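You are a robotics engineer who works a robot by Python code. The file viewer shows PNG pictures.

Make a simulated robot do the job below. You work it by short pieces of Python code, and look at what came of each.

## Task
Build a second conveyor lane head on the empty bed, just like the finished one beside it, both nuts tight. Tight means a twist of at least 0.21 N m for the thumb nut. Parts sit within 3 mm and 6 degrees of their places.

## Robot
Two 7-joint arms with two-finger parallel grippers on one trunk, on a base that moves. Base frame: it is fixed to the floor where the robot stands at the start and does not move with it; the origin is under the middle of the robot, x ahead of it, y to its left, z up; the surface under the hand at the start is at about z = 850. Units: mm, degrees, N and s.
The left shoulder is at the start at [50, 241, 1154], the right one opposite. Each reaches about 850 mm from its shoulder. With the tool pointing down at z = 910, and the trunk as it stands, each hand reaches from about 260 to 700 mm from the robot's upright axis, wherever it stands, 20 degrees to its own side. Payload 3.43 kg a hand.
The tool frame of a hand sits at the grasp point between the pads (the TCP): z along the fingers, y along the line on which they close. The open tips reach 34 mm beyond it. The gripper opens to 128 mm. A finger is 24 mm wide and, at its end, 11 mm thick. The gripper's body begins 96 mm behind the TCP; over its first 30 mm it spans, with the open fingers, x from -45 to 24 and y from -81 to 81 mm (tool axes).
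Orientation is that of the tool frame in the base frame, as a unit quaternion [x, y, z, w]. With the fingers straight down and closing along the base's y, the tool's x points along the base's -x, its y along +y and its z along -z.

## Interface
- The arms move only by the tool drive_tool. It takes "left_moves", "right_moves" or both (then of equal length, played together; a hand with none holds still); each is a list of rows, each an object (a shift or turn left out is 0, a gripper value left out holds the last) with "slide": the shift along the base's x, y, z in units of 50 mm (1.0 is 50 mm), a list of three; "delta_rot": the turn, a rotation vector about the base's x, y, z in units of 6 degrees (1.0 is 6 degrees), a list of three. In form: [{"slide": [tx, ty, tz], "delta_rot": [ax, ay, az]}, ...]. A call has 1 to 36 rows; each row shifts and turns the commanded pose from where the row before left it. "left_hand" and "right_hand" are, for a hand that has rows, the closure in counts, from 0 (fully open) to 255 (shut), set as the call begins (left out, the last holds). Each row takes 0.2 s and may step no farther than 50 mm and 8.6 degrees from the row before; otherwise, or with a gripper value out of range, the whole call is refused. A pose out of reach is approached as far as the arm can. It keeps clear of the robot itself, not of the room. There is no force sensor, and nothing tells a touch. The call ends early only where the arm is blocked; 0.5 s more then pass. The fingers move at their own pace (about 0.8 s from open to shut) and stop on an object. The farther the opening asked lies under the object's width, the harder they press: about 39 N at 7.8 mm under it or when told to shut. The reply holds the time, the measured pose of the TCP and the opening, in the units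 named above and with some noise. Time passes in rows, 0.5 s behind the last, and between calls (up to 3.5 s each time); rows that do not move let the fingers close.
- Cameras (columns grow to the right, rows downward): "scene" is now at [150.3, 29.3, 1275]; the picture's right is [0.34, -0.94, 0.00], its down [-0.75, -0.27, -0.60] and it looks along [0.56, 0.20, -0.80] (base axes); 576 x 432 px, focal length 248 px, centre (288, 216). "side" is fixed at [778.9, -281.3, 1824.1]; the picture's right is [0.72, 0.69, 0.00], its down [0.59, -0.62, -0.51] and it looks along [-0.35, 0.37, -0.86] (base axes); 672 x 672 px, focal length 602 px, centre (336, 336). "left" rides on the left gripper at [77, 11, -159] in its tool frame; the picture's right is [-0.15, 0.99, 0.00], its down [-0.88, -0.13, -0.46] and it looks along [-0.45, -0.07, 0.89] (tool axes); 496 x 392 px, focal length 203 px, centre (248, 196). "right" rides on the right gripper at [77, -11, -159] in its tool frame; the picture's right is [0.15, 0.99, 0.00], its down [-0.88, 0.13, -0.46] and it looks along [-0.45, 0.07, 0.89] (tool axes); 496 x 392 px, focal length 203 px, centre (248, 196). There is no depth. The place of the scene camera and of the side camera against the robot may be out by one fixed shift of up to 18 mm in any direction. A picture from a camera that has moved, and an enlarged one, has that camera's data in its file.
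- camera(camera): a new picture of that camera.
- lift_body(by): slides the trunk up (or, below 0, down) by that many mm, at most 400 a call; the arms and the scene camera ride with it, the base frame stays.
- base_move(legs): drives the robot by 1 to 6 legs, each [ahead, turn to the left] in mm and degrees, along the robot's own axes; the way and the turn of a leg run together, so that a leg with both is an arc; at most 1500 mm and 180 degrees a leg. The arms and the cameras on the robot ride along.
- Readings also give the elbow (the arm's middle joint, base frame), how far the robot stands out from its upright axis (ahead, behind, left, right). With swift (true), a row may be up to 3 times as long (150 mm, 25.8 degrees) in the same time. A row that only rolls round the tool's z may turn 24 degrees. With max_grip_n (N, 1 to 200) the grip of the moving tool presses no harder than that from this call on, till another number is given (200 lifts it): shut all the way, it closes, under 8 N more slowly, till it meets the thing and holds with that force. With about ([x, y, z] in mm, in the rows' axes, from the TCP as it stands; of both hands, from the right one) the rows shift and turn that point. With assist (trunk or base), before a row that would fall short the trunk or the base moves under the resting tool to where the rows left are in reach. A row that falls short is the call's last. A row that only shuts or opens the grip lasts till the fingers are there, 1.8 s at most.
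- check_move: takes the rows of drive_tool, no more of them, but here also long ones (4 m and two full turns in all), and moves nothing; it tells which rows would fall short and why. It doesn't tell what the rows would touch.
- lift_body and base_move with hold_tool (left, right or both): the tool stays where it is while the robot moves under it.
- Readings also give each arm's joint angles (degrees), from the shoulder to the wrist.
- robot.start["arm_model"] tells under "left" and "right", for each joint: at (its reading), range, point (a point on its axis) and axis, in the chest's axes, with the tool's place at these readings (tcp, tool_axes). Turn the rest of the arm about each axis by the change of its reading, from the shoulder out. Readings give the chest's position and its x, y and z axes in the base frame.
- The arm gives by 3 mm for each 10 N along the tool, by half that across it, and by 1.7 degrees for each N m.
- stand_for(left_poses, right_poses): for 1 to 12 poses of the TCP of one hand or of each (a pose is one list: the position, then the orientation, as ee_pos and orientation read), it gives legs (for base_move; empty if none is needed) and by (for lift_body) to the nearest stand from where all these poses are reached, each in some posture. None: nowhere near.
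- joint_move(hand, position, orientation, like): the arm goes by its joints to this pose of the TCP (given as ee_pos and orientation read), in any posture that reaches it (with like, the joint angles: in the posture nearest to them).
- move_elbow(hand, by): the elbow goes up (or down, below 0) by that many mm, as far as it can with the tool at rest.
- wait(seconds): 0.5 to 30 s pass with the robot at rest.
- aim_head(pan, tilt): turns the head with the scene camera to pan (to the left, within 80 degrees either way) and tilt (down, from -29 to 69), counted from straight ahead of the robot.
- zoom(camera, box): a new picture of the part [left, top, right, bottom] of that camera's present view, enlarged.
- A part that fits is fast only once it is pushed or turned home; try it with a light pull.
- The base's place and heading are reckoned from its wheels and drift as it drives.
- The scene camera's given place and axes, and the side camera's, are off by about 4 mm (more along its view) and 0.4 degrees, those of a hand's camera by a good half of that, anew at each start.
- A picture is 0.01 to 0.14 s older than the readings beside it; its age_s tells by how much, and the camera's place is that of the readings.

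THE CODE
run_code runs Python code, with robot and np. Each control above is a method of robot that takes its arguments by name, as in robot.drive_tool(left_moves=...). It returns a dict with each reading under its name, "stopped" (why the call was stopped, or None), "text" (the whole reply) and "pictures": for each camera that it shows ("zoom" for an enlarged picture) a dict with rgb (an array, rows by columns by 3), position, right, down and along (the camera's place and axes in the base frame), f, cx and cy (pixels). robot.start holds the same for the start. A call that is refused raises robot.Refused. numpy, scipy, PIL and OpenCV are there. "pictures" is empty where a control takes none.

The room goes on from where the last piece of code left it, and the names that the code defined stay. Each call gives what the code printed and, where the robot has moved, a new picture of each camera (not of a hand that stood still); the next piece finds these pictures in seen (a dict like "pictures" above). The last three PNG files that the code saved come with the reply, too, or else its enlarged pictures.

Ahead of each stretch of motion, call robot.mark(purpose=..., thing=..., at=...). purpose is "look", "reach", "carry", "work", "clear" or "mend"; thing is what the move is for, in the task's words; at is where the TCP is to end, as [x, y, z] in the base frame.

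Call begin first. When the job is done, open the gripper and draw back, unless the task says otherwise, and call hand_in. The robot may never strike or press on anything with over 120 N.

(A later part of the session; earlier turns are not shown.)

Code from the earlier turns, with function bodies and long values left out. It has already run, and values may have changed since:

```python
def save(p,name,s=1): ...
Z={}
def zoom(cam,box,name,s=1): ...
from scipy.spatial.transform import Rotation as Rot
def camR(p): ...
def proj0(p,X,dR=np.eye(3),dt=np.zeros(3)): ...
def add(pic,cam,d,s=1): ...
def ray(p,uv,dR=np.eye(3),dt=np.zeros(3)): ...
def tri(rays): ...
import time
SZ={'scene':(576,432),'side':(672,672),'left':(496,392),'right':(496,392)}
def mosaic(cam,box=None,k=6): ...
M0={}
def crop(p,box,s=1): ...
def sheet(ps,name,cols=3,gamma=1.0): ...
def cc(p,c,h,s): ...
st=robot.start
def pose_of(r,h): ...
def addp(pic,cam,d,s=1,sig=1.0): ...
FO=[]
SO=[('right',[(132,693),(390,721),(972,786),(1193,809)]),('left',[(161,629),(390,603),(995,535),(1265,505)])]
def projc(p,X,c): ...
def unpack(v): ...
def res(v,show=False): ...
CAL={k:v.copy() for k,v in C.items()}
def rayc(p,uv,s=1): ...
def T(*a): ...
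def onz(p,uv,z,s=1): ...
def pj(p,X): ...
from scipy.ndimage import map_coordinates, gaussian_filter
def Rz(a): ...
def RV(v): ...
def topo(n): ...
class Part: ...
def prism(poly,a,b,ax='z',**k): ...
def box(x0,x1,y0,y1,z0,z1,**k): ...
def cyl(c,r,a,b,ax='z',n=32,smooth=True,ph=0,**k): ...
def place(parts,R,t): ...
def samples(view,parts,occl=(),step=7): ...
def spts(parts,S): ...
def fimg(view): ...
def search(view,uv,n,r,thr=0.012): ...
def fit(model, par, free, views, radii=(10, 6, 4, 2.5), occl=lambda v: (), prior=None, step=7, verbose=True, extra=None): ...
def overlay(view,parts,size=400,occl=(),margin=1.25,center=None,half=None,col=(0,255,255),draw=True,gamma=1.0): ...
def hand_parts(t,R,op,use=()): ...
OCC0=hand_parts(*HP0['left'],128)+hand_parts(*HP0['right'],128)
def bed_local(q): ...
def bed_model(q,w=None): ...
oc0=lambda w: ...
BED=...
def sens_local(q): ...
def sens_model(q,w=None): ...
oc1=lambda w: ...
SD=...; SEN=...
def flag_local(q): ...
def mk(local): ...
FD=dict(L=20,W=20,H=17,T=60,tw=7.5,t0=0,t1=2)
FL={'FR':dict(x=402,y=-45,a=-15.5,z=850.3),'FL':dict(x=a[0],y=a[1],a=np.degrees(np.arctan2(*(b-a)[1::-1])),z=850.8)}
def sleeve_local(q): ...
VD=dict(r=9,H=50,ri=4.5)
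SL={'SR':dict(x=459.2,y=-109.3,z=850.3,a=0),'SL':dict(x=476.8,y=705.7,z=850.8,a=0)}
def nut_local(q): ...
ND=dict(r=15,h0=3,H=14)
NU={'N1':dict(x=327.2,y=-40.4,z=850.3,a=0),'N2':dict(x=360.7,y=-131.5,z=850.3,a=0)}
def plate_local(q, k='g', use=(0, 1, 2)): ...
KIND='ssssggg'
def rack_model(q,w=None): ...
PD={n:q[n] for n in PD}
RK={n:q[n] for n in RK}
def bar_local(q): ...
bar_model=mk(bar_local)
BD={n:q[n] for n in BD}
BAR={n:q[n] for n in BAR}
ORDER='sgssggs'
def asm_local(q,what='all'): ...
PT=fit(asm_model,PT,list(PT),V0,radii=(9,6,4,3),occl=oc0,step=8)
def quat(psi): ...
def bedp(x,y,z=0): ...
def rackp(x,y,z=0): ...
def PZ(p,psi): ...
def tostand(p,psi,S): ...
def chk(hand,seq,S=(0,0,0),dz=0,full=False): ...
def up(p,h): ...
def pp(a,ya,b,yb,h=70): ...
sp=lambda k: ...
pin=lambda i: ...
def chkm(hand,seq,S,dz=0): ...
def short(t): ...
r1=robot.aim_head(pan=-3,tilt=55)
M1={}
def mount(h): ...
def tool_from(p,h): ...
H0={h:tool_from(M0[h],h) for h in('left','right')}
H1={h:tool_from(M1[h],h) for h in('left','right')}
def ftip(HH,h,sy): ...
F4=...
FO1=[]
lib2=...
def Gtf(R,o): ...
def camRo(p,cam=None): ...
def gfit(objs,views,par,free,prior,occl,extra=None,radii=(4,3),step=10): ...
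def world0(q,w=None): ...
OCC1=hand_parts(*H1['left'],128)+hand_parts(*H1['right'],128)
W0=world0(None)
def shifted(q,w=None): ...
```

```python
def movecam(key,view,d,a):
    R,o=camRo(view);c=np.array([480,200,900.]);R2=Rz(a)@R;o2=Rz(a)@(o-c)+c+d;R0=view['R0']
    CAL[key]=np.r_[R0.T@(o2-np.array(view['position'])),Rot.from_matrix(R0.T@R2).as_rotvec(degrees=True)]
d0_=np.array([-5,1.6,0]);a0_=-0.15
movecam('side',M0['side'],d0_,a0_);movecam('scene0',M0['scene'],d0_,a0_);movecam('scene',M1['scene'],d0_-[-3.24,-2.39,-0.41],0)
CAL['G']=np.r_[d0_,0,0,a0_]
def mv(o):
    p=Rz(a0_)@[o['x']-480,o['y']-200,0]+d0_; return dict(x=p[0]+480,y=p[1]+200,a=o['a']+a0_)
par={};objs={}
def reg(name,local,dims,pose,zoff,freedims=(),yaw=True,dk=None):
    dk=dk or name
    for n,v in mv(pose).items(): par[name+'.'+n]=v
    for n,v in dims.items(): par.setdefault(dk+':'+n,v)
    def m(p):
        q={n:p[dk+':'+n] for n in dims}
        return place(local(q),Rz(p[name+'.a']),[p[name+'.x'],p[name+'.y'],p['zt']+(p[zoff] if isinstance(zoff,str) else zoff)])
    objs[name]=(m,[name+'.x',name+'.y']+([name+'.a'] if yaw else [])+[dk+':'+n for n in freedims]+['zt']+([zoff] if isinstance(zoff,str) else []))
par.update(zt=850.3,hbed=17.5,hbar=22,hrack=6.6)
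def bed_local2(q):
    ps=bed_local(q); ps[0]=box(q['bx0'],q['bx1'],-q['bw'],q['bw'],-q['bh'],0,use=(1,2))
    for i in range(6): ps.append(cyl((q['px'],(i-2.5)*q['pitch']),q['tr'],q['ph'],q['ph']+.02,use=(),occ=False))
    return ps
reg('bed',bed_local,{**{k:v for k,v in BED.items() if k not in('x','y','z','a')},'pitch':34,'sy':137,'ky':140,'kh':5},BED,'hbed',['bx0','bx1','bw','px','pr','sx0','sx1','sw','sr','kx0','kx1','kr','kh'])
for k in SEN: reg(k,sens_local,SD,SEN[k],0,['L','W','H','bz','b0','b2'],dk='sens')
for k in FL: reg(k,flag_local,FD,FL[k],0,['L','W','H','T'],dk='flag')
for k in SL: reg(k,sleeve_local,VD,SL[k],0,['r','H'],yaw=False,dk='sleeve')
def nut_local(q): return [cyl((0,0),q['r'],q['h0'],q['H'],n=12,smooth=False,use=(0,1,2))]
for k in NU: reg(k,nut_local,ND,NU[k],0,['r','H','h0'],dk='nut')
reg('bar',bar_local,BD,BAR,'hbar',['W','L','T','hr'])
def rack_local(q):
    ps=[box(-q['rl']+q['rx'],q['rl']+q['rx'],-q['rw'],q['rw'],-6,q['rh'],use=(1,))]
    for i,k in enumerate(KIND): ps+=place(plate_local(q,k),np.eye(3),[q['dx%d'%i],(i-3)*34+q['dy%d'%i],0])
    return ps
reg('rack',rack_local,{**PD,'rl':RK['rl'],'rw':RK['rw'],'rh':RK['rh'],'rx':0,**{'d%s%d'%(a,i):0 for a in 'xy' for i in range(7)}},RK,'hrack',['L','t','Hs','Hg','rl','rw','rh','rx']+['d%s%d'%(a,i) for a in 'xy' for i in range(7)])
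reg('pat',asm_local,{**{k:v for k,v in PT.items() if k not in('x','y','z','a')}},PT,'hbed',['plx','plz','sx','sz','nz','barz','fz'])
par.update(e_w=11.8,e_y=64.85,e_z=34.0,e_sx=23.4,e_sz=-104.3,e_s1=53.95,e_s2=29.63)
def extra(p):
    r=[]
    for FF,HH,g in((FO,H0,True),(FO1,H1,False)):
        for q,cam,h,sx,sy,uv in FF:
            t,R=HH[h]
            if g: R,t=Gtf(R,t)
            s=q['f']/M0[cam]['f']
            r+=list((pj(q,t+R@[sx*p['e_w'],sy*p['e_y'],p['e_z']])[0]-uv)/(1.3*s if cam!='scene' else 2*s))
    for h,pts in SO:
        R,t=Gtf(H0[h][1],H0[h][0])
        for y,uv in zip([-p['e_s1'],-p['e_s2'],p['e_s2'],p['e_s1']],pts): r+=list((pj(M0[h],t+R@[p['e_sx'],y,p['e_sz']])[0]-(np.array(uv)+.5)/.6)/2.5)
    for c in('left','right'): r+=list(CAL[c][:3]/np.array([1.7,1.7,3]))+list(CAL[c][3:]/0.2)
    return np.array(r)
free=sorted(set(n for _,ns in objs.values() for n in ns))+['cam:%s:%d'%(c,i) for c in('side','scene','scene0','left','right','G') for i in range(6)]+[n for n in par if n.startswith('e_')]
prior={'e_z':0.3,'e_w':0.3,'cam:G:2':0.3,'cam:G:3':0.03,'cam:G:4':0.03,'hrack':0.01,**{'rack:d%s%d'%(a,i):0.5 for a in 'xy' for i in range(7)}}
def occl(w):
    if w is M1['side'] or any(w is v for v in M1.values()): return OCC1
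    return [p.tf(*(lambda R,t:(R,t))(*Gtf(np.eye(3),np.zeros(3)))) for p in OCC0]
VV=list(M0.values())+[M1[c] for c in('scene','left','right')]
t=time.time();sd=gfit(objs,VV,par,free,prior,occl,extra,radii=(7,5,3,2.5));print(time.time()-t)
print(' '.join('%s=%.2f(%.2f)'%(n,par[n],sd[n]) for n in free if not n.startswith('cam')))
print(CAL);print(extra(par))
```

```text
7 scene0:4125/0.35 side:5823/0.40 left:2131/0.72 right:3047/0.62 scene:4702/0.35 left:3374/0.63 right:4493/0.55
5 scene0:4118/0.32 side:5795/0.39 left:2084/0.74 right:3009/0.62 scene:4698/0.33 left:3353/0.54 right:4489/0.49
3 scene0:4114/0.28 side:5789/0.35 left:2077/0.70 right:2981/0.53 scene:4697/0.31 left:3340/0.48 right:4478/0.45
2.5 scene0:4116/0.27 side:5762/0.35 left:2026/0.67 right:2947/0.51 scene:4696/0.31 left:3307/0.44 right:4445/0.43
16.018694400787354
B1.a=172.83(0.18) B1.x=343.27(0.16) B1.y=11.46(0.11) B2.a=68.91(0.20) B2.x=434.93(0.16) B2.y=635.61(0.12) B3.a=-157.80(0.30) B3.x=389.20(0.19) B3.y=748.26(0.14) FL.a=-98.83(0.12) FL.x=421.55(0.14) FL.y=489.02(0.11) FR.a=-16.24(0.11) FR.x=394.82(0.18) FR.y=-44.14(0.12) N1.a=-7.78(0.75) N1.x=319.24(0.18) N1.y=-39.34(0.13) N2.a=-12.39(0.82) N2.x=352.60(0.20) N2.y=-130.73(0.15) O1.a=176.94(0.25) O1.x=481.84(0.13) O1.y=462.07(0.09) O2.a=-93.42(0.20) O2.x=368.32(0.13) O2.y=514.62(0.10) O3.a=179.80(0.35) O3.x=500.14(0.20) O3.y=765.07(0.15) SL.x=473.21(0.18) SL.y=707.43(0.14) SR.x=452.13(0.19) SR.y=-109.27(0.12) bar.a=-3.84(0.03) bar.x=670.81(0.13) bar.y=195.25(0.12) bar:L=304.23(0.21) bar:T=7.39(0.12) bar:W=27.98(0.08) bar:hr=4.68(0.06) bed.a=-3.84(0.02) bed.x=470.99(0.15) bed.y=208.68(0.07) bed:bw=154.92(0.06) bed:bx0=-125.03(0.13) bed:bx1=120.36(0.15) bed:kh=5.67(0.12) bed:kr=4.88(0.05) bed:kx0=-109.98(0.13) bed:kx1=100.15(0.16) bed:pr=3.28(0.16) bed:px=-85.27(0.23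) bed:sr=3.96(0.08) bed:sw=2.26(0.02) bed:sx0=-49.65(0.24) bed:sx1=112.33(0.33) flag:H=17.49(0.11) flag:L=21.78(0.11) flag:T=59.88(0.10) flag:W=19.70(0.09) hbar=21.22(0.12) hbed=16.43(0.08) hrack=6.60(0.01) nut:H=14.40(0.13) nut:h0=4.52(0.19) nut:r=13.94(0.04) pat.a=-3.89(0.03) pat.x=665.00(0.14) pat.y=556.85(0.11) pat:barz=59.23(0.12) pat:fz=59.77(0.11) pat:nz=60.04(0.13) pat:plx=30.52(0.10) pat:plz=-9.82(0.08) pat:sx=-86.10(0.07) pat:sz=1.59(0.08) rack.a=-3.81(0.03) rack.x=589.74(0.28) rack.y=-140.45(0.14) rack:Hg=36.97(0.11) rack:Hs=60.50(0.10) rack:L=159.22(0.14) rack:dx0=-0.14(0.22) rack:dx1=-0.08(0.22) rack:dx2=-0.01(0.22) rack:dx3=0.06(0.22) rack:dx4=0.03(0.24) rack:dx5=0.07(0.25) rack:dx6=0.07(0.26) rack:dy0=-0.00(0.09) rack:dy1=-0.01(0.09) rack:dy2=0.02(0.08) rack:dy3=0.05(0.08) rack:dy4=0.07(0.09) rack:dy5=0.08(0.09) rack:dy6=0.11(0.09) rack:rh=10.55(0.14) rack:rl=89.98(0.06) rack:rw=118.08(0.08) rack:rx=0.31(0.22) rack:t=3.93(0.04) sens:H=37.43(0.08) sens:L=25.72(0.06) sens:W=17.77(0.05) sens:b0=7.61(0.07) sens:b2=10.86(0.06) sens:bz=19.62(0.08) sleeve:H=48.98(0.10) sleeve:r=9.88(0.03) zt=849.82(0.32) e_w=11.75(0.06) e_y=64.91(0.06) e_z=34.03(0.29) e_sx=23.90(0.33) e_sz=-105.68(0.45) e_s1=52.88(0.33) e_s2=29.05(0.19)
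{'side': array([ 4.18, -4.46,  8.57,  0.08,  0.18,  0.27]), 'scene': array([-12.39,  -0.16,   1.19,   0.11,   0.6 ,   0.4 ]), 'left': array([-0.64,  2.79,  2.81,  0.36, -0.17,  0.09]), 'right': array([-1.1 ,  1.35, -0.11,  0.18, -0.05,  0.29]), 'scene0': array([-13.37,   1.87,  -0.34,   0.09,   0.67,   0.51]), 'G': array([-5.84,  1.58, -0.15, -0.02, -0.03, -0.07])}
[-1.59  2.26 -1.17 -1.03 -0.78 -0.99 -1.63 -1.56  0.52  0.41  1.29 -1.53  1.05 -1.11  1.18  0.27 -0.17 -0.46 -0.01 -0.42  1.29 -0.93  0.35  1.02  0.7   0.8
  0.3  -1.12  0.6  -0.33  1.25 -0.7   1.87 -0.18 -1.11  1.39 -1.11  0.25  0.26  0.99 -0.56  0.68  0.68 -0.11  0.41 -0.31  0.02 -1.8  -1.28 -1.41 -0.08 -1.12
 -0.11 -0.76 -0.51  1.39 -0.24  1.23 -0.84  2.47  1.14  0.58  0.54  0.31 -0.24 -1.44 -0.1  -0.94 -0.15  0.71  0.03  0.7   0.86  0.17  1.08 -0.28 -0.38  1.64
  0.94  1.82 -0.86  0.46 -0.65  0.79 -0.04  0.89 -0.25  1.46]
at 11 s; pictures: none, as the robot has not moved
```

```python
def bed_local(q):
    ps=[box(q['bx0'],q['bx1'],-q['bw'],q['bw'],-q['bh'],0,use=(1,2),occ=False)]
    for i in range(6): ps.append(cyl((q['px'],(i-2.5)*q['pitch']),q['pr'],0,q['ph']-1.2,use=(2,)))
    for i in range(7): ps.append(box(q['sx0'],q['sx1'],(i-3)*q['pitch']-q['sw'],(i-3)*q['pitch']+q['sw'],q['sz']-0.02,q['sz'],use=(1,),occ=False))
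    for s_ in (-1,1):
        ps.append(cyl((0,s_*q['sy']),q['sr'],0,q['sh']-1.2,use=(2,)))
        for x in (q['kx0'],q['kx1']): ps.append(cyl((x,s_*q['ky']),q['kr'],0,q['kh'],use=(1,2)))
    return ps
BED.update(sz=-1.5,kh=4,bh=18,pr=4)
par.update({'hbed':18,'bed:sz':-1.5,'bed:kh':4,'bed:bh':18,'bed:pr':3.9,'bed:px':-86})
for n in('plz','sz','nz','barz','fz'): par['pat:'+n]-=1.57
keep={n:par['bed.'+n] for n in 'xya'}
reg('bed',bed_local,{k:v for k,v in BED.items() if k not in('x','y','z','a')},BED,'hbed',['bx0','bx1','bw','px','pr','sx0','sx1','sw','sz','sr','kx0','kx1','kr','kh'])
for n in keep: par['bed.'+n]=keep[n]
def asm_local(q):
    ps=bed_local(BED); ps=[box(-125,120.4,-155,155,-18,0,use=(1,2))]+ps[14:]
    for i,k in enumerate(ORDER): ps+=place(plate_local(PD,k),np.eye(3),[q['plx'],(i-3)*34,q['plz']])
    for i in range(6): ps+=place(sens_local(SD),Rz(q['sa']),[q['sx'],(i-2.5)*34,q['sz']])
    for s_ in (-1,1):
        ps+=place(sleeve_local(VD)[:1],np.eye(3),[0,s_*137,0])
        ps+=place([cyl((0,0),13.8,4.5,14)],np.eye(3),[0,s_*137,q['nz']])
    ps+=place(bar_local(BD)[:1],np.eye(3),[0,0,q['barz']])
    for n in ('f0','f1'): ps+=place(flag_local(FD),Rz(q['fa']),[q['fx'],q[n],q['fz']])
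    return ps
keep={n:par['pat.'+n] for n in 'xya'}
reg('pat',asm_local,{k:v for k,v in PT.items() if k not in('x','y','z','a')},PT,'hbed',['plx','plz','sx','sz','nz','barz','fz'])
for n in keep: par['pat.'+n]=keep[n]
free=free+['bed:sz'] if 'bed:sz' not in free else free
sd=gfit(objs,VV,par,free,prior,occl,extra,radii=(4,3,2.5))
print(' '.join('%s=%.2f'%(n,par[n]) for n in free if not n.startswith('cam') and not n.startswith('rack:d')))
print(CAL)
def opose(k): return np.array([par[k+'.x'],par[k+'.y'],par['zt']]),par[k+'.a']
def bedp(x,y,z=0): return np.array([par['bed.x'],par['bed.y'],par['zt']+18])+Rz(par['bed.a'])@[x,y,z]
def rackp(x,y,z=0): return np.array([par['rack.x'],par['rack.y'],par['zt']+6.6])+Rz(par['rack.a'])@[x,y,z]
sheet([overlay(w,[],400,center=c,half=14,gamma=0.6) for w in (M1['scene'],M1['right'],M0['side']) for c in(bedp(-86,17,5),bedp(0,-137,64),bedp(-49,0,0),bedp(111,34,0))],'o1',4)
```

```text
4 scene0:4124/0.28 side:5835/0.34 left:2081/0.74 right:2976/0.52 scene:4691/0.33 left:3338/0.47 right:4477/0.47
3 scene0:4118/0.26 side:5817/0.33 left:2059/0.71 right:2957/0.51 scene:4697/0.32 left:3328/0.45 right:4474/0.44
2.5 scene0:4119/0.25 side:5800/0.33 left:1954/0.63 right:2907/0.53 scene:4685/0.31 left:3315/0.43 right:4443/0.41
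B1.a=172.85 B1.x=343.32 B1.y=11.47 B2.a=68.93 B2.x=434.87 B2.y=635.62 B3.a=-157.77 B3.x=389.12 B3.y=748.24 FL.a=-98.82 FL.x=421.53 FL.y=489.04 FR.a=-16.24 FR.x=394.88 FR.y=-44.10 N1.a=-7.68 N1.x=319.31 N1.y=-39.33 N2.a=-12.23 N2.x=352.67 N2.y=-130.71 O1.a=176.94 O1.x=481.80 O1.y=462.09 O2.a=-93.44 O2.x=368.28 O2.y=514.63 O3.a=179.80 O3.x=500.05 O3.y=765.09 SL.x=473.13 SL.y=707.45 SR.x=452.20 SR.y=-109.22 bar.a=-3.84 bar.x=670.80 bar.y=195.33 bar:L=304.21 bar:T=7.38 bar:W=27.98 bar:hr=4.68 bed.a=-3.83 bed.x=471.01 bed.y=208.71 bed:bw=154.99 bed:bx0=-124.91 bed:bx1=119.57 bed:kh=4.75 bed:kr=4.89 bed:kx0=-109.98 bed:kx1=100.14 bed:pr=3.43 bed:px=-85.48 bed:sr=3.97 bed:sw=2.26 bed:sx0=-49.66 bed:sx1=112.32 flag:H=17.48 flag:L=21.79 flag:T=59.89 flag:W=19.68 hbar=21.22 hbed=17.35 hrack=6.60 nut:H=14.42 nut:h0=4.50 nut:r=13.94 pat.a=-3.87 pat.x=664.96 pat.y=556.90 pat:barz=58.34 pat:fz=58.84 pat:nz=59.12 pat:plx=30.53 pat:plz=-10.74 pat:sx=-86.11 pat:sz=0.69 rack.a=-3.79 rack.x=589.78 rack.y=-140.36 rack:Hg=36.96 rack:Hs=60.48 rack:L=159.21 rack:rh=10.53 rack:rl=89.97 rack:rw=118.07 rack:rx=0.35 rack:t=3.92 sens:H=37.44 sens:L=25.73 sens:W=17.77 sens:b0=7.59 sens:b2=10.87 sens:bz=19.63 sleeve:H=48.97 sleeve:r=9.88 zt=849.79 e_w=11.75 e_y=64.90 e_z=34.06 e_sx=23.88 e_sz=-105.64 e_s1=52.87 e_s2=29.04 bed:sz=-0.99
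{'side': array([ 4.33, -4.34,  8.69,  0.09,  0.18,  0.26]), 'scene': array([-12.36,  -0.18,   1.23,   0.11,   0.6 ,   0.4 ]), 'left': array([-0.66,  2.8 ,  2.85,  0.37, -0.16,  0.09]), 'right': array([-1.13,  1.36, -0.05,  0.19, -0.04,  0.28]), 'scene0': array([-13.26,   1.86,  -0.25,   0.09,   0.66,   0.51]), 'G': array([-5.74,  1.6 , -0.16, -0.03, -0.05, -0.06])}
at 11 s; pictures: o1.png
```

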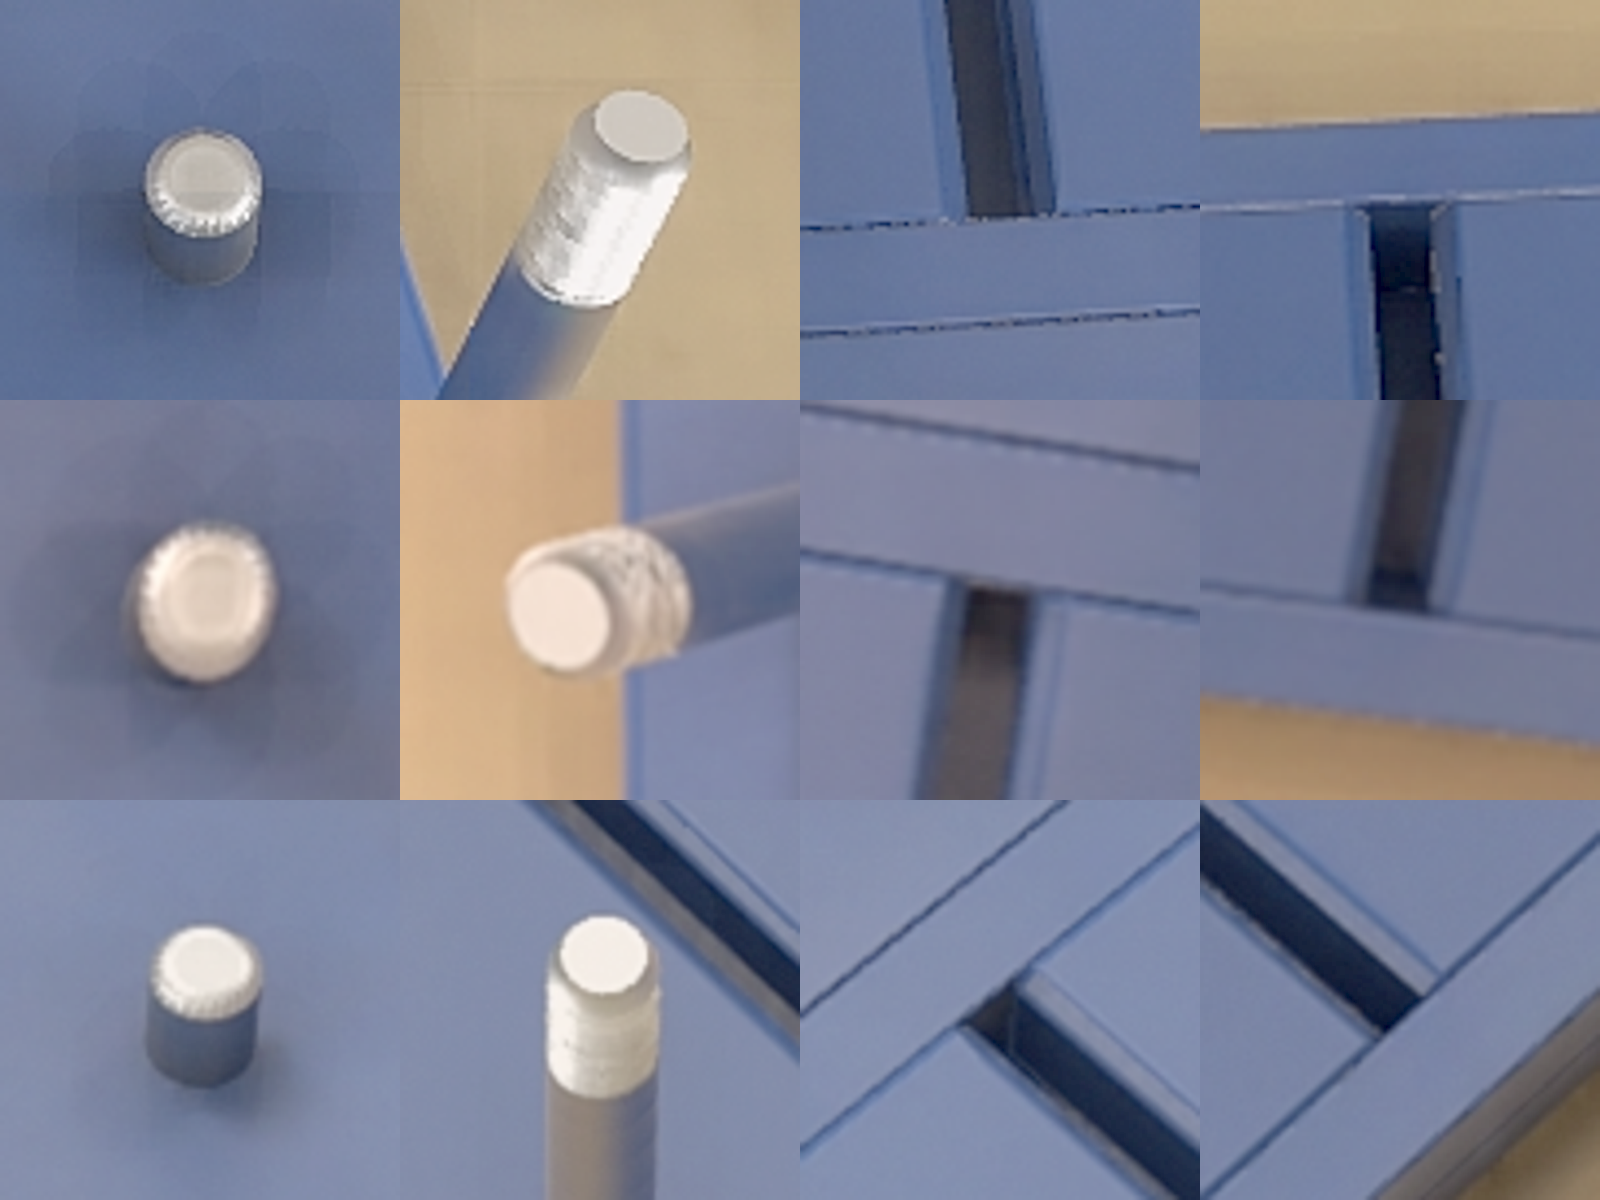

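```python
def profile(w,fn,xs,ys):
    X=np.array([fn(x,y) for x in xs for y in ys]);uv=pj(w,X)-0.5
    g=fimg(w).mean(2)
    return map_coordinates(g,[uv[:,1],uv[:,0]],order=1).reshape(len(xs),len(ys)).mean(1)
def seam(w,fn,x0,ys):
    xs=np.arange(x0-3,x0+3,0.05);p=profile(w,fn,xs,ys);p=p-np.polyval(np.polyfit(xs,p,1),xs)
    return '%.2f/%.2f'%(xs[p.argmin()],xs[p.argmax()])
ys=np.concatenate([np.arange(-8,8,1.)+c for c in(-51,-17,17,51)])
for w in VV:
    print(w['cam'],'bed',[seam(w,lambda x,y:bedp(x,y,-0.3),x0,ys) for x0 in(-59,-50,111)],'rack',[seam(w,lambda x,y:rackp(x,y,11.1),x0,np.concatenate([np.arange(-3,3,.5)+c for c in(51,85,113)])) for x0 in(-81,81)])
def tops(q,w=None):
    ps=[cyl((q['px'],(i-2.5)*34+q['py']),q['r'],q['h'],q['h']+.02,use=(1,),occ=False) for i in range(6)]
    ps+=[cyl((q['sx%d'%i],q['sy%d'%i]),q['r2'],q['h2'],q['h2']+.02,use=(1,),occ=False) for i in range(2)]
    return place(ps,Rz(par['bed.a']),bedp(0,0,0))
q=fit(tops,dict(px=-86,py=0,r=2.7,h=8.6,sx0=0,sy0=-137,sx1=0,sy1=137,r2=3,h2=71.5),['px','py','r','h','sx0','sy0','sx1','sy1','r2','h2'],VV,radii=(3,2,2),occl=occl,step=3)
sheet([overlay(w,tops(q),300,center=c,half=8) for c in(bedp(-86,17,8),bedp(0,-137,70),bedp(0,137,70)) for w in (M1['scene'],M1['right'],M0['side'],M0['scene'],M1['left'])],'o1',5)
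```

```text
scene0 bed ['-58.25/-57.55', '-50.20/-49.25', '113.95/111.60'] rack ['-81.95/-84.00', '81.80/83.05']
side bed ['-57.95/-56.05', '-50.00/-47.05', '111.70/113.95'] rack ['-81.75/-84.00', '82.50/83.95']
left bed ['-57.25/-56.15', '-49.15/-47.80', '112.25/113.50'] rack ['-80.60/-81.80', '83.95/80.80']
right bed ['-58.55/-56.05', '-50.50/-53.00', '110.85/108.65'] rack ['-82.00/-84.00', '82.05/83.90']
scene bed ['-58.15/-57.45', '-50.15/-53.00', '110.95/111.80'] rack ['-81.90/-84.00', '82.05/83.05']
left bed ['-58.25/-56.05', '-50.20/-51.70', '113.95/112.35'] rack ['-81.90/-84.00', '82.25/83.95']
right bed ['-57.95/-56.05', '-49.95/-47.05', '111.55/112.70'] rack ['-81.90/-84.00', '83.95/81.30']
px=-86.09(0.04) py=0.02(0.04) r=3.15(0.03) h=9.65(0.07) sx0=0.17(0.07) sy0=-137.14(0.07) sx1=0.23(0.09) sy1=137.14(0.09) r2=2.97(0.04) h2=71.88(0.09) | scene0:232/0.32 side:250/0.31 left:214/1.12 right:179/1.25 scene:240/0.34 left:208/0.62 right:243/0.63
at 11 s; pictures: o1.png
```

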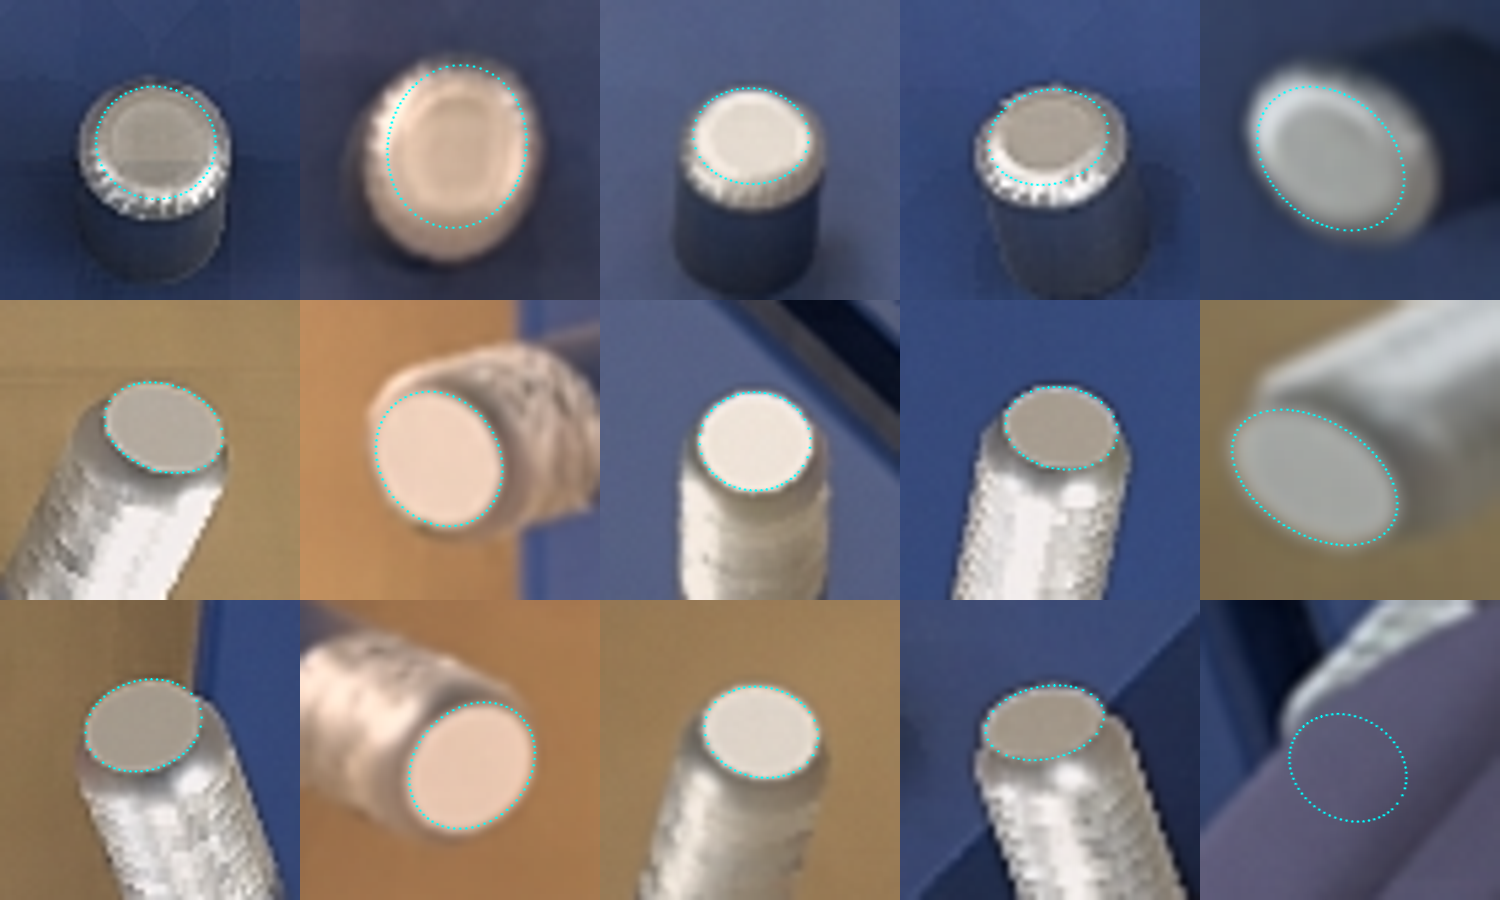

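```python
lib3=r'''
def yaw_of(R): return np.degrees(np.arctan2(-R[0,1],R[1,1]))
def tilt_of(R):
    z=-R[:,2]; return np.degrees([-z[1],z[0]])   # rotation about base x, y
def cnt(op): return int(round(np.clip(255*(1-op/128.2),0,255)))
def prof(t,T,ramp):
    ramp=min(ramp,T/2);t=np.clip(t,0,T)
    def F(x): return x/2-ramp/(2*np.pi)*np.sin(np.pi*x/ramp)
    tot=T-ramp
    return np.where(t<ramp,F(t),np.where(t>T-ramp,tot-F(T-t),ramp/2+t-ramp))/tot
def plan(segs,lead=0):
    # segs: dict(d=xyz, r=rotvec deg, v=mm/row, w=deg/row, ov=rows of overlap with the one before)
    t=lead;L=[]
    for s in segs:
        d=np.array(s.get('d',[0,0,0]),float);r=np.array(s.get('r',[0,0,0]),float)
        n=max(np.linalg.norm(d)/s.get('v',44),np.linalg.norm(r)/s.get('w',8.4),0.01)
        ramp=s.get('ramp',min(2.5,max(0.8,n)));T=max(n+ramp,2*ramp,s.get('T',0))
        t0=max(lead,t-s.get('ov',0)) if 'at' not in s else s['at']
        L.append((d,r,t0,T,ramp));t=max(t,t0+T)
    k=1.0
    while True:
        N=int(np.ceil(lead+(t-lead)*k-1e-6));tt=np.arange(N+1.);tt=lead+(tt-lead)*(t-lead)/max(N-lead,1)
        Pp=sum(np.outer(prof(tt-t0,T,ra),d) for d,r,t0,T,ra in L);Rr=sum(np.outer(prof(tt-t0,T,ra),r) for d,r,t0,T,ra in L)
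        dP=np.diff(Pp,axis=0);dR=np.diff(Rr,axis=0)
        if np.linalg.norm(dP,axis=1).max()<49.5 and np.linalg.norm(dR,axis=1).max()<(8.55 if not any(s.get('w',0)>9 for s in segs) else 23.9): break
        k*=1.04
    return dP,dR
def torows(dP,dR): return [dict(slide=(p/50).tolist(),delta_rot=(r/6).tolist()) for p,r in zip(dP,dR)]
LAST={}
def meas(h,r=None):
    r=r or LAST['r'];p=r['pictures'].get(h) if r.get('pictures') else None
    if p is None: p=robot.camera(camera=h)['pictures'][h]
    return tool_from(p,h)
def drive(quiet=False,**k):
    # left=(dP,dR), right=..., left_op / right_op in mm
    a={n:v for n,v in k.items() if n in('max_grip_n','assist','swift')}
    hs=[h for h in('left','right') if h in k];N=max(len(k[h][0]) for h in hs)
    for h in hs:
        dP,dR=k[h];z=np.zeros((N-len(dP),3));a[h+'_moves']=torows(np.vstack([dP,z]),np.vstack([dR,z]))
        if k.get(h+'_op') is not None: a[h+'_hand']=cnt(k[h+'_op'])
    r=robot.drive_tool(**a);LAST['r']=r
    for h in hs:
        dP,dR=k[h];c=CMD[h];c['p']=c['p']+dP.sum(0);c['a']+=dR[:,2].sum()
        for v in dR: c['R']=RV(v)@c['R']
        t,R=meas(h,r);c['m']=(t,R)
        if not quiet: print(h,'t=%.1f n=%d'%(r['time_s'],N),'cmd',c['p'],'%.2f'%c['a'],'| meas-cmd',t-c['p'],'yaw %.2f'%((yaw_of(R)-c['a']+180)%360-180),'tilt',tilt_of(R),'op',r[h+'_opening'],'| j',np.round(r[h+'_joint angles']).astype(int).tolist(),'chest',r['chest position'])
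    if r['stopped']: print('STOPPED',r['stopped'],r['text'])
    return r
def check(h,pl):
    return robot.check_move(**{h+'_moves':torows(*pl)})['text']
def still(n=1): return np.zeros((n,3)),np.zeros((n,3))
def travel(h,p,a,ztop=None,vup=30,vdn=26,lead=0,clear=None,R=None,v=44):
    c=CMD[h];p=np.array(p,float);p0=c['p'];ztop=max(p0[2],p[2],ztop or 0);segs=[]
    if ztop>p0[2]+0.01: segs.append(dict(d=[0,0,ztop-p0[2]],v=vup))
    segs.append(dict(d=[p[0]-p0[0],p[1]-p0[1],0],r=[0,0,a-c['a']],ov=1.8 if clear is None else clear,v=v))
    if p[2]<ztop-0.01: segs.append(dict(d=[0,0,p[2]-ztop],v=vdn,ov=1.8))
    return plan(segs,lead)
def zview(cam,X,half=None):
    # one sharp picture around a world point
    p0=dict(robot.camera(camera=cam)['pictures'][cam],cam=cam);W,Hh=SZ[cam];u=pj(p0,X)[0]
    k=6.0
    if half: k=min(6.0,Hh/(2*half*p0['f']/np.linalg.norm(np.array(X)-camRo(p0)[1])))
    w=int(np.ceil(W/k));hh=int(np.ceil(Hh/k))
    x0=int(np.clip(round(u[0]-w/2),0,W-w));y0=int(np.clip(round(u[1]-hh/2),0,Hh-hh))
    return dict(robot.zoom(camera=cam,box=[x0,y0,x0+w,y0+hh])['pictures']['zoom'],cam=cam)
'''
open('lib3.py','w').write(lib3);exec(lib3)
CMD={h:dict(p=H1[h][0].copy(),R=H1[h][1].copy(),a=yaw_of(H1[h][1])) for h in H1}
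print(CMD['right']['a'],tilt_of(H1['right'][1]),tilt_of(H1['left'][1]))
GS=62.5  # TCP above a sensor's foot
p,a=opose('B1');g=up(p,GS);ag=a+90-360
hov=up(g,28);c=CMD['right']
pl=plan([dict(d=[hov[0]-c['p'][0],hov[1]-c['p'][1],0],r=[0,0,ag-c['a']]),dict(d=[0,0,hov[2]-c['p'][2]],v=22,at=3.5)])
print(np.c_[c['p']+np.cumsum(pl[0],0),c['a']+np.cumsum(pl[1][:,2])]);print(check('right',pl))
robot.mark(purpose='reach',thing='blue sensor block',at=g.tolist())
r=drive(right=pl,right_op=46)
```

```text
-4.148332672059823 [ 0.05 -0.04] [-0.02  0.06]
[[ 499.52  189.64 1139.55   -5.01]
 [ 491.55  180.55 1139.55   -9.71]
 [ 478.57  165.75 1139.55  -17.36]
 [ 465.17  150.47 1139.5   -25.27]
 [ 451.77  135.18 1135.03  -33.17]
 [ 438.37  119.9  1119.7   -41.08]
 [ 424.97  104.61 1099.13  -48.98]
 [ 411.57   89.33 1078.42  -56.89]
 [ 398.17   74.04 1057.72  -64.79]
 [ 384.77   58.76 1037.01  -72.7 ]
 [ 371.37   43.47 1016.31  -80.6 ]
 [ 357.99   28.21  995.61  -88.5 ]
 [ 347.21   15.92  974.9   -94.86]
 [ 343.43   11.61  954.86  -97.09]
 [ 343.32   11.47  942.54  -97.15]
 [ 343.32   11.47  940.29  -97.15]]
every row is in reach
right t=14.2 n=16 cmd [343.32  11.47 940.29] -97.15 | meas-cmd [ 0.49 -1.16 -0.04] yaw 0.01 tilt [-0.11 -0.14] op 45.9 | j [114, 66, -110, 140, -83, 84, -15] chest [69.0, 272.0, 1155.3]
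at 14 s; pictures: scene, right, side
```

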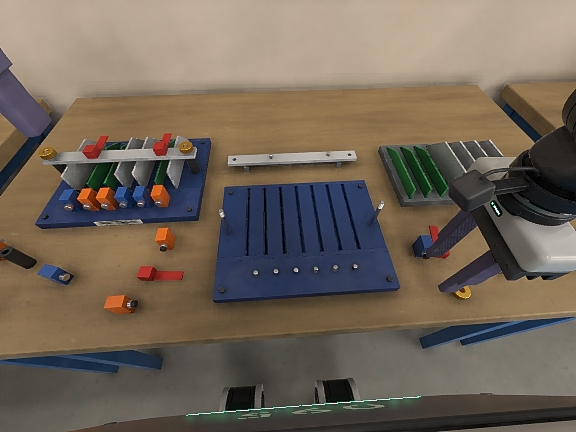

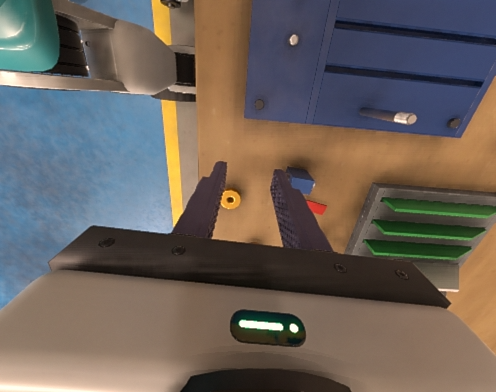

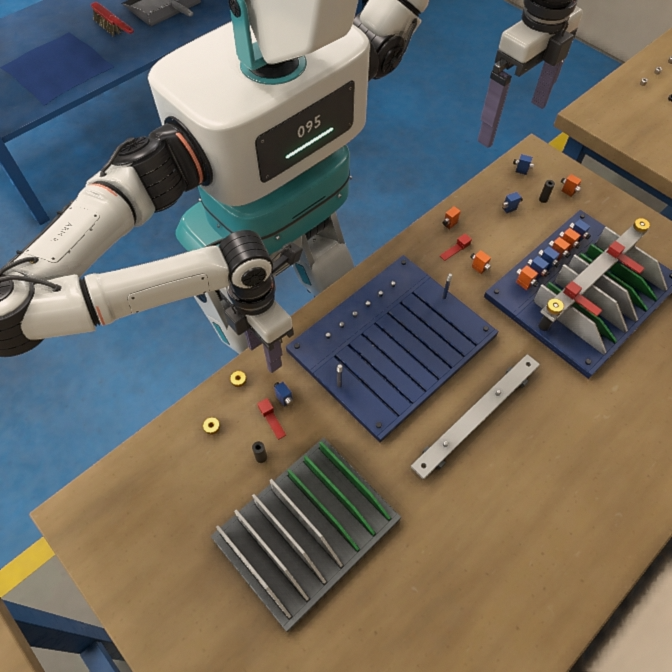

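```python
print(r['text'])
c=np.array([395,-5,870])
A=[zview('side',c,70),zview('right',c,70),zview('scene',c,70)]
for i,w in enumerate(A): save(overlay(w,objs['B1'][0](par)+objs['FR'][0](par)+objs['N1'][0](par),700,center=c+[-20,0,0],half=75),'o%d.png'%i)
```

```text
time_s: 14.2
left_ee_pos: [433.0, 520.5, 1178.5]
left_orientation: [0.035, 0.999, 0.0, 0.0]
left_opening: 128.2
left_joint angles: [-7.8, 137.7, 34.5, 107.1, -38.8, 92.2, -143.2]
left_elbow: [198.8, 705.3, 1387.1]
right_ee_pos: [344.0, 10.9, 940.8]
right_orientation: [0.749, 0.662, 0.0, 0.001]
right_opening: 45.9
right_joint angles: [113.8, 66.5, -110.3, 140.5, -82.9, 84.1, -15.0]
right_elbow: [211.5, -257.4, 1200.9]
right joints allow a turn about the tool's z of: [190.0, -150.0]
trunk travel left (down, up): [-325.0, 76.0]
robot x, y, heading: [68.3, 274.3, -4.2]
stands out: [393.0, 280.0, 516.0, 579.0]
chest position: [69.0, 272.0, 1155.3]
chest axes: [[0.9975, -0.0713, 0.0], [0.0713, 0.9975, 0.0], [0.0, 0.0, 1.0]]
head pan, tilt: [-3.0, 55.0]
at 14 s; pictures: o0.png, o1.png, o2.png
```

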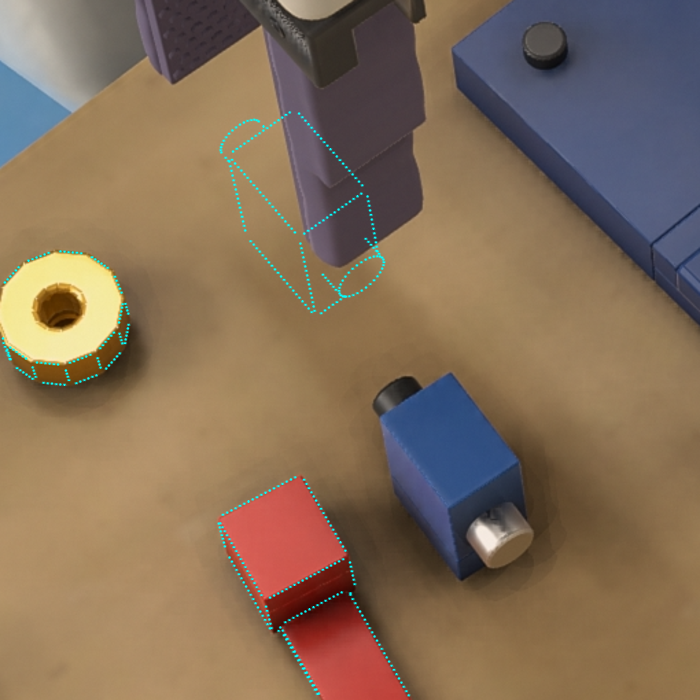

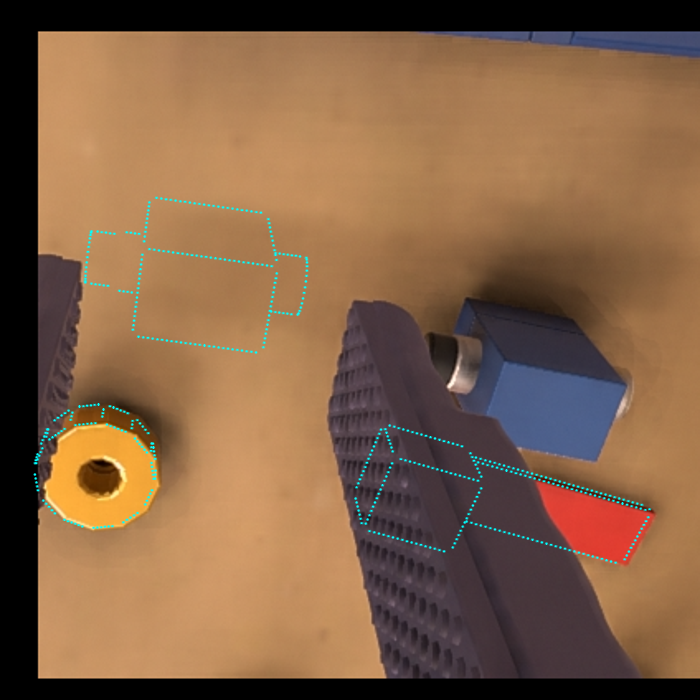

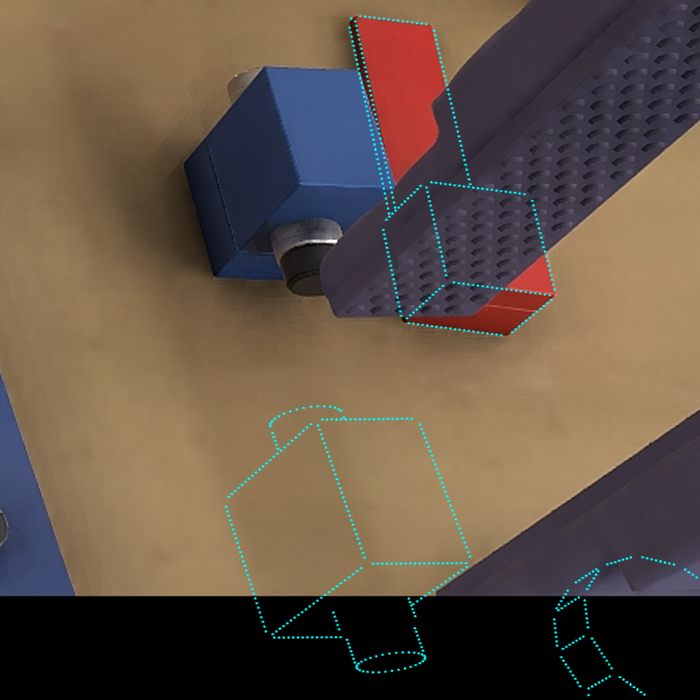

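```python
SD.update(L=25.75,W=17.78,H=37.5,bz=19.65,b0=7.6,b2=10.87)
def hocc(w=None):
    out=[]
    for h in CMD:
        t,R=CMD[h].get('m',(CMD[h]['p'],CMD[h]['R']));out+=hand_parts(t,R,LAST['r'][h+'_opening'])
    return out
X=T((A[0],pj(A[0],[408,2,887])[0]),(A[1],pj(A[1],[408,2,887])[0]))
o0=overlay(A[0],[],700,center=c+[-20,0,0],half=75);X=onz(o0,(452,440),887.3);print(X)
q0={**SD,'x':X[0],'y':X[1],'z':par['zt'],'a':173}
q=fit(sens_model,q0,list('xya'),A,radii=(14,9,5,3),occl=hocc,step=5)
for w in A: fit(sens_model,q,list('xya'),[w],radii=(5,3),occl=hocc,step=5)
par['B1.x'],par['B1.y'],par['B1.a']=q['x'],q['y'],q['a']
sheet([overlay(w,sens_model(q),400,hocc()) for w in A],'o1',3)
sn=seen['side']['rgb'].astype(int);s1=r1['pictures']['side']['rgb'].astype(int) if 'side' in r1.get('pictures',{}) else st['pictures']['side']['rgb'].astype(int)
save(np.clip(np.abs(sn-s1)*3,0,255).astype(np.uint8),'o2.png')
```

```text
[412.66  -9.88 887.3 ]
x=412.21(0.07) y=-10.28(0.05) a=169.39(0.22) | side:166/0.39 right:72/1.01 scene:129/0.27
x=412.01(0.09) y=-10.17(0.07) a=169.44(0.30) | side:166/0.29
x=413.75(0.13) y=-10.86(0.12) a=169.42(0.57) | right:93/0.30
x=412.31(0.09) y=-10.35(0.09) a=169.44(0.36) | scene:129/0.24
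at 14 s; pictures: o1.png, o2.png
```

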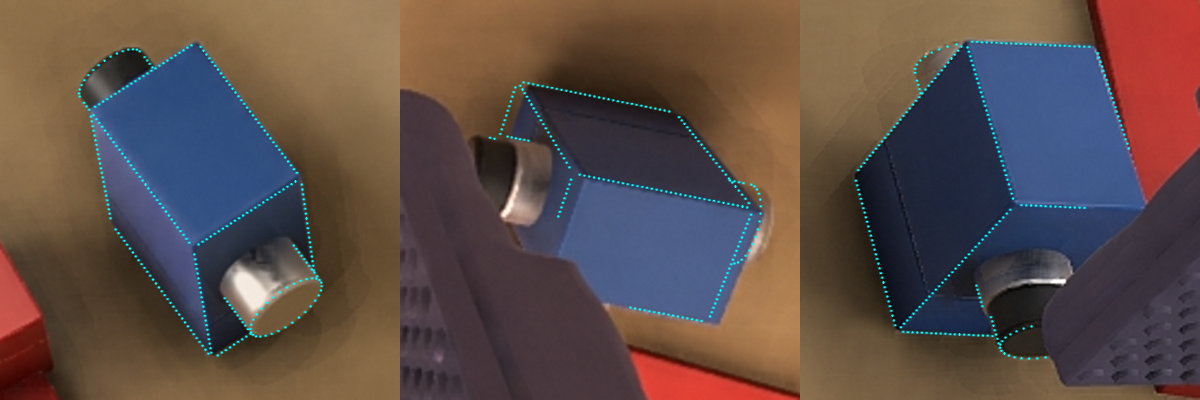

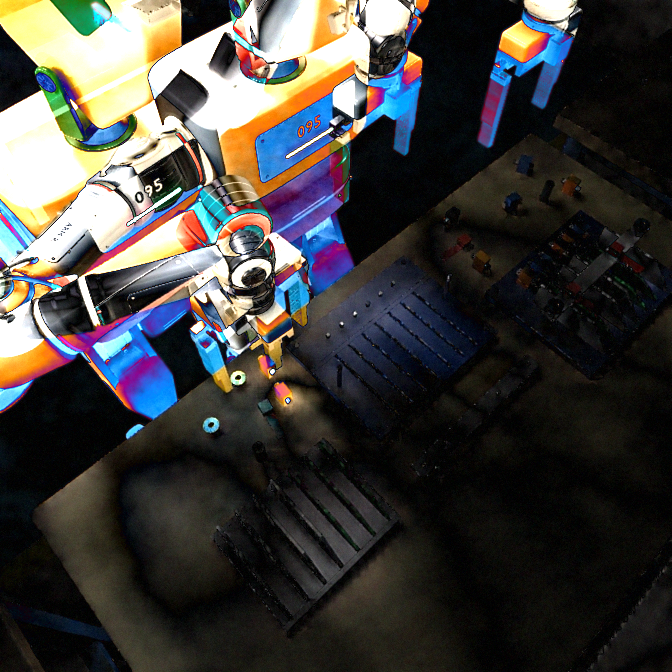

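```python
lib4=r'''
def static_parts(excl=()):
    out=[]
    for k,(m,_) in objs.items():
        if k not in excl: out+=m(par)
    return out
def true_tool(w,h):
    # tool pose from a hand-camera view with its own fitted correction
    R,o=camRo(w);Rc,tc=mount(h);c=CAL[h];Rm=Rc@RV(c[3:]);tm=tc+Rc@c[:3]
    Rt=R@Rm.T;return o-Rt@tm,Rt
def handviews(h,boxes):
    return [dict(robot.zoom(camera=h,box=b)['pictures']['zoom'],cam=h) for b in boxes]
def locate(h,views,parts,occ=(),radii=(10,6,4,3),rp=0.15,verbose=True):
    # world parts are fixed: fit a rigid error of the hand about its TCP; returns the true tool pose
    t,R=tool_from(views[0],h)
    ps0=place(parts,np.eye(3),-t)
    def m(q,w=None):
        Q=RV([q['rx'],q['ry'],q['rz']]).T
        return place(ps0,Q,t-Q@[q['x'],q['y'],q['z']])
    oc=hand_parts(t,R,LAST['r'][h+'_opening'])+list(occ)
    q=fit(m,dict(x=0,y=0,z=0,rx=0,ry=0,rz=0),['x','y','z','rx','ry','rz'],views,radii=radii,occl=lambda w:oc,step=10,prior=dict(x=3,y=3,z=3,rx=rp,ry=rp,rz=rp*2),verbose=verbose)
    return t+[q['x'],q['y'],q['z']],RV([q['rx'],q['ry'],q['rz']])@R,m(q),oc
def finger_model(op):
    def m(q,w=None):
        ps=[box(-11.75,11.75,s*(op/2+0.8),s*(op/2+4.5),-20,34.05,use=(1,2)) for s in(-1,1)]
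        return place(ps,RV([q['rx'],q['ry'],q['rz']])@q['R'],q['t']+[q['x'],q['y'],q['z']])
    return m
'''
open('lib4.py','w').write(lib4);exec(lib4)
hv=handviews('right',[[200,0,365,130],[330,0,496,131],[330,130,496,261],[190,120,355,250]])
tt,Rt,ps,oc=locate('right',hv,static_parts(('pat',)))
print(tt-CMD['right']['p'],yaw_of(Rt),tilt_of(Rt))
qs=[overlay(w,ps,600,oc,center=onz(w,(248,196),860),half=110) for w in hv]
sheet(qs,'o1',2)
```

```text
x=-1.33(0.11) y=0.50(0.10) z=-0.08(0.23) rx=-0.06(0.05) ry=0.09(0.06) rz=0.11(0.02) | right:128/0.26 right:273/0.19 right:282/0.20 right:103/0.31
[-0.86 -0.64 -0.13] -97.03034060804 [-0.16 -0.04]
at 14 s; pictures: o1.png
```

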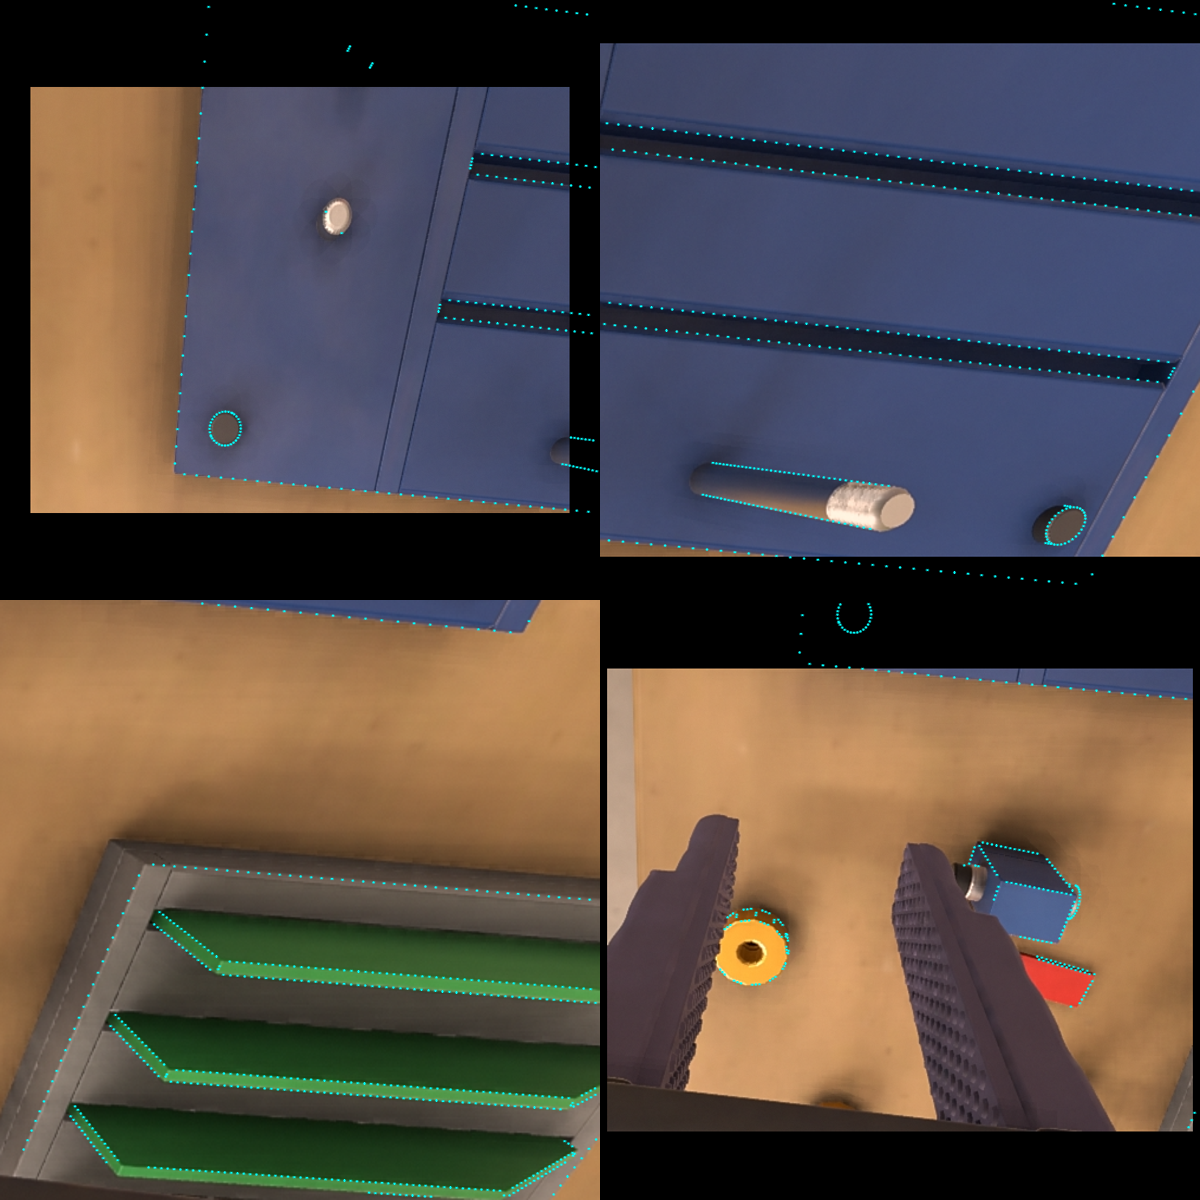

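```python
OFF={'right':np.array([-0.8,-0.5,-0.1]),'left':np.zeros(3)}
p,a=opose('B1');g=up(p,GS)-OFF['right'];ag=a+90-360-0.1
c=CMD['right']
pl=plan([dict(d=[g[0]-c['p'][0],g[1]-c['p'][1],0],r=[0,0,ag-c['a']],v=30),dict(d=[0,0,g[2]-c['p'][2]],v=14,ov=1.0)])
print(np.c_[c['p']+np.cumsum(pl[0],0),c['a']+np.cumsum(pl[1][:,2])])
robot.mark(purpose='reach',thing='blue sensor block',at=g.tolist())
r=drive(right=pl)
def tipview(h,k=4.0):
    W,Hh=SZ[h];w=int(W/k);hh=int(Hh/k);return handviews(h,[[248-w//2,196-hh//2,248-w//2+w,196-hh//2+hh]])[0]
tv=tipview('right');t,R=tool_from(tv,'right')
q=fit(sens_model,{**SD,'x':p[0],'y':p[1],'z':p[2],'a':a},list('xya'),[tv],radii=(10,6,3),occl=hocc,step=5)
print('sensor in tool',R.T@(np.array([q['x'],q['y'],q['z']])-t),q['a']-yaw_of(R))
fm=finger_model(r['right_opening']);q0=dict(x=0,y=0,z=0,rx=0,ry=0,rz=0,R=R,t=t)
save(overlay(tv,sens_model(q)+fm(q0),900,center=t+R@[0,0,40],half=48,gamma=0.7),'o1.png')
```

```text
[[ 346.79   10.41  940.29  -97.33]
 [ 365.14    4.82  940.29  -98.27]
 [ 392.34   -3.47  940.29  -99.65]
 [ 409.96   -8.85  940.29 -100.55]
 [ 413.01   -9.78  937.41 -100.71]
 [ 413.01   -9.78  925.89 -100.71]
 [ 413.01   -9.78  914.81 -100.71]
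 [ 413.01   -9.78  912.39 -100.71]]
right t=16.3 n=8 cmd [413.01  -9.78 912.39] -100.71 | meas-cmd [-0.37 -0.17 -0.3 ] yaw 0.21 tilt [-0.21 -0.13] op 45.9 | j [110, 62, -114, 126, -86, 80, -22] chest [69.5, 272.4, 1152.1]
x=413.42(0.07) y=-10.63(0.07) a=169.26(0.32) | right:170/0.45
sensor in tool [-0.32  0.71 62.3 ] 269.7541472582641
at 16 s; pictures: scene, right, side, o1.png
```

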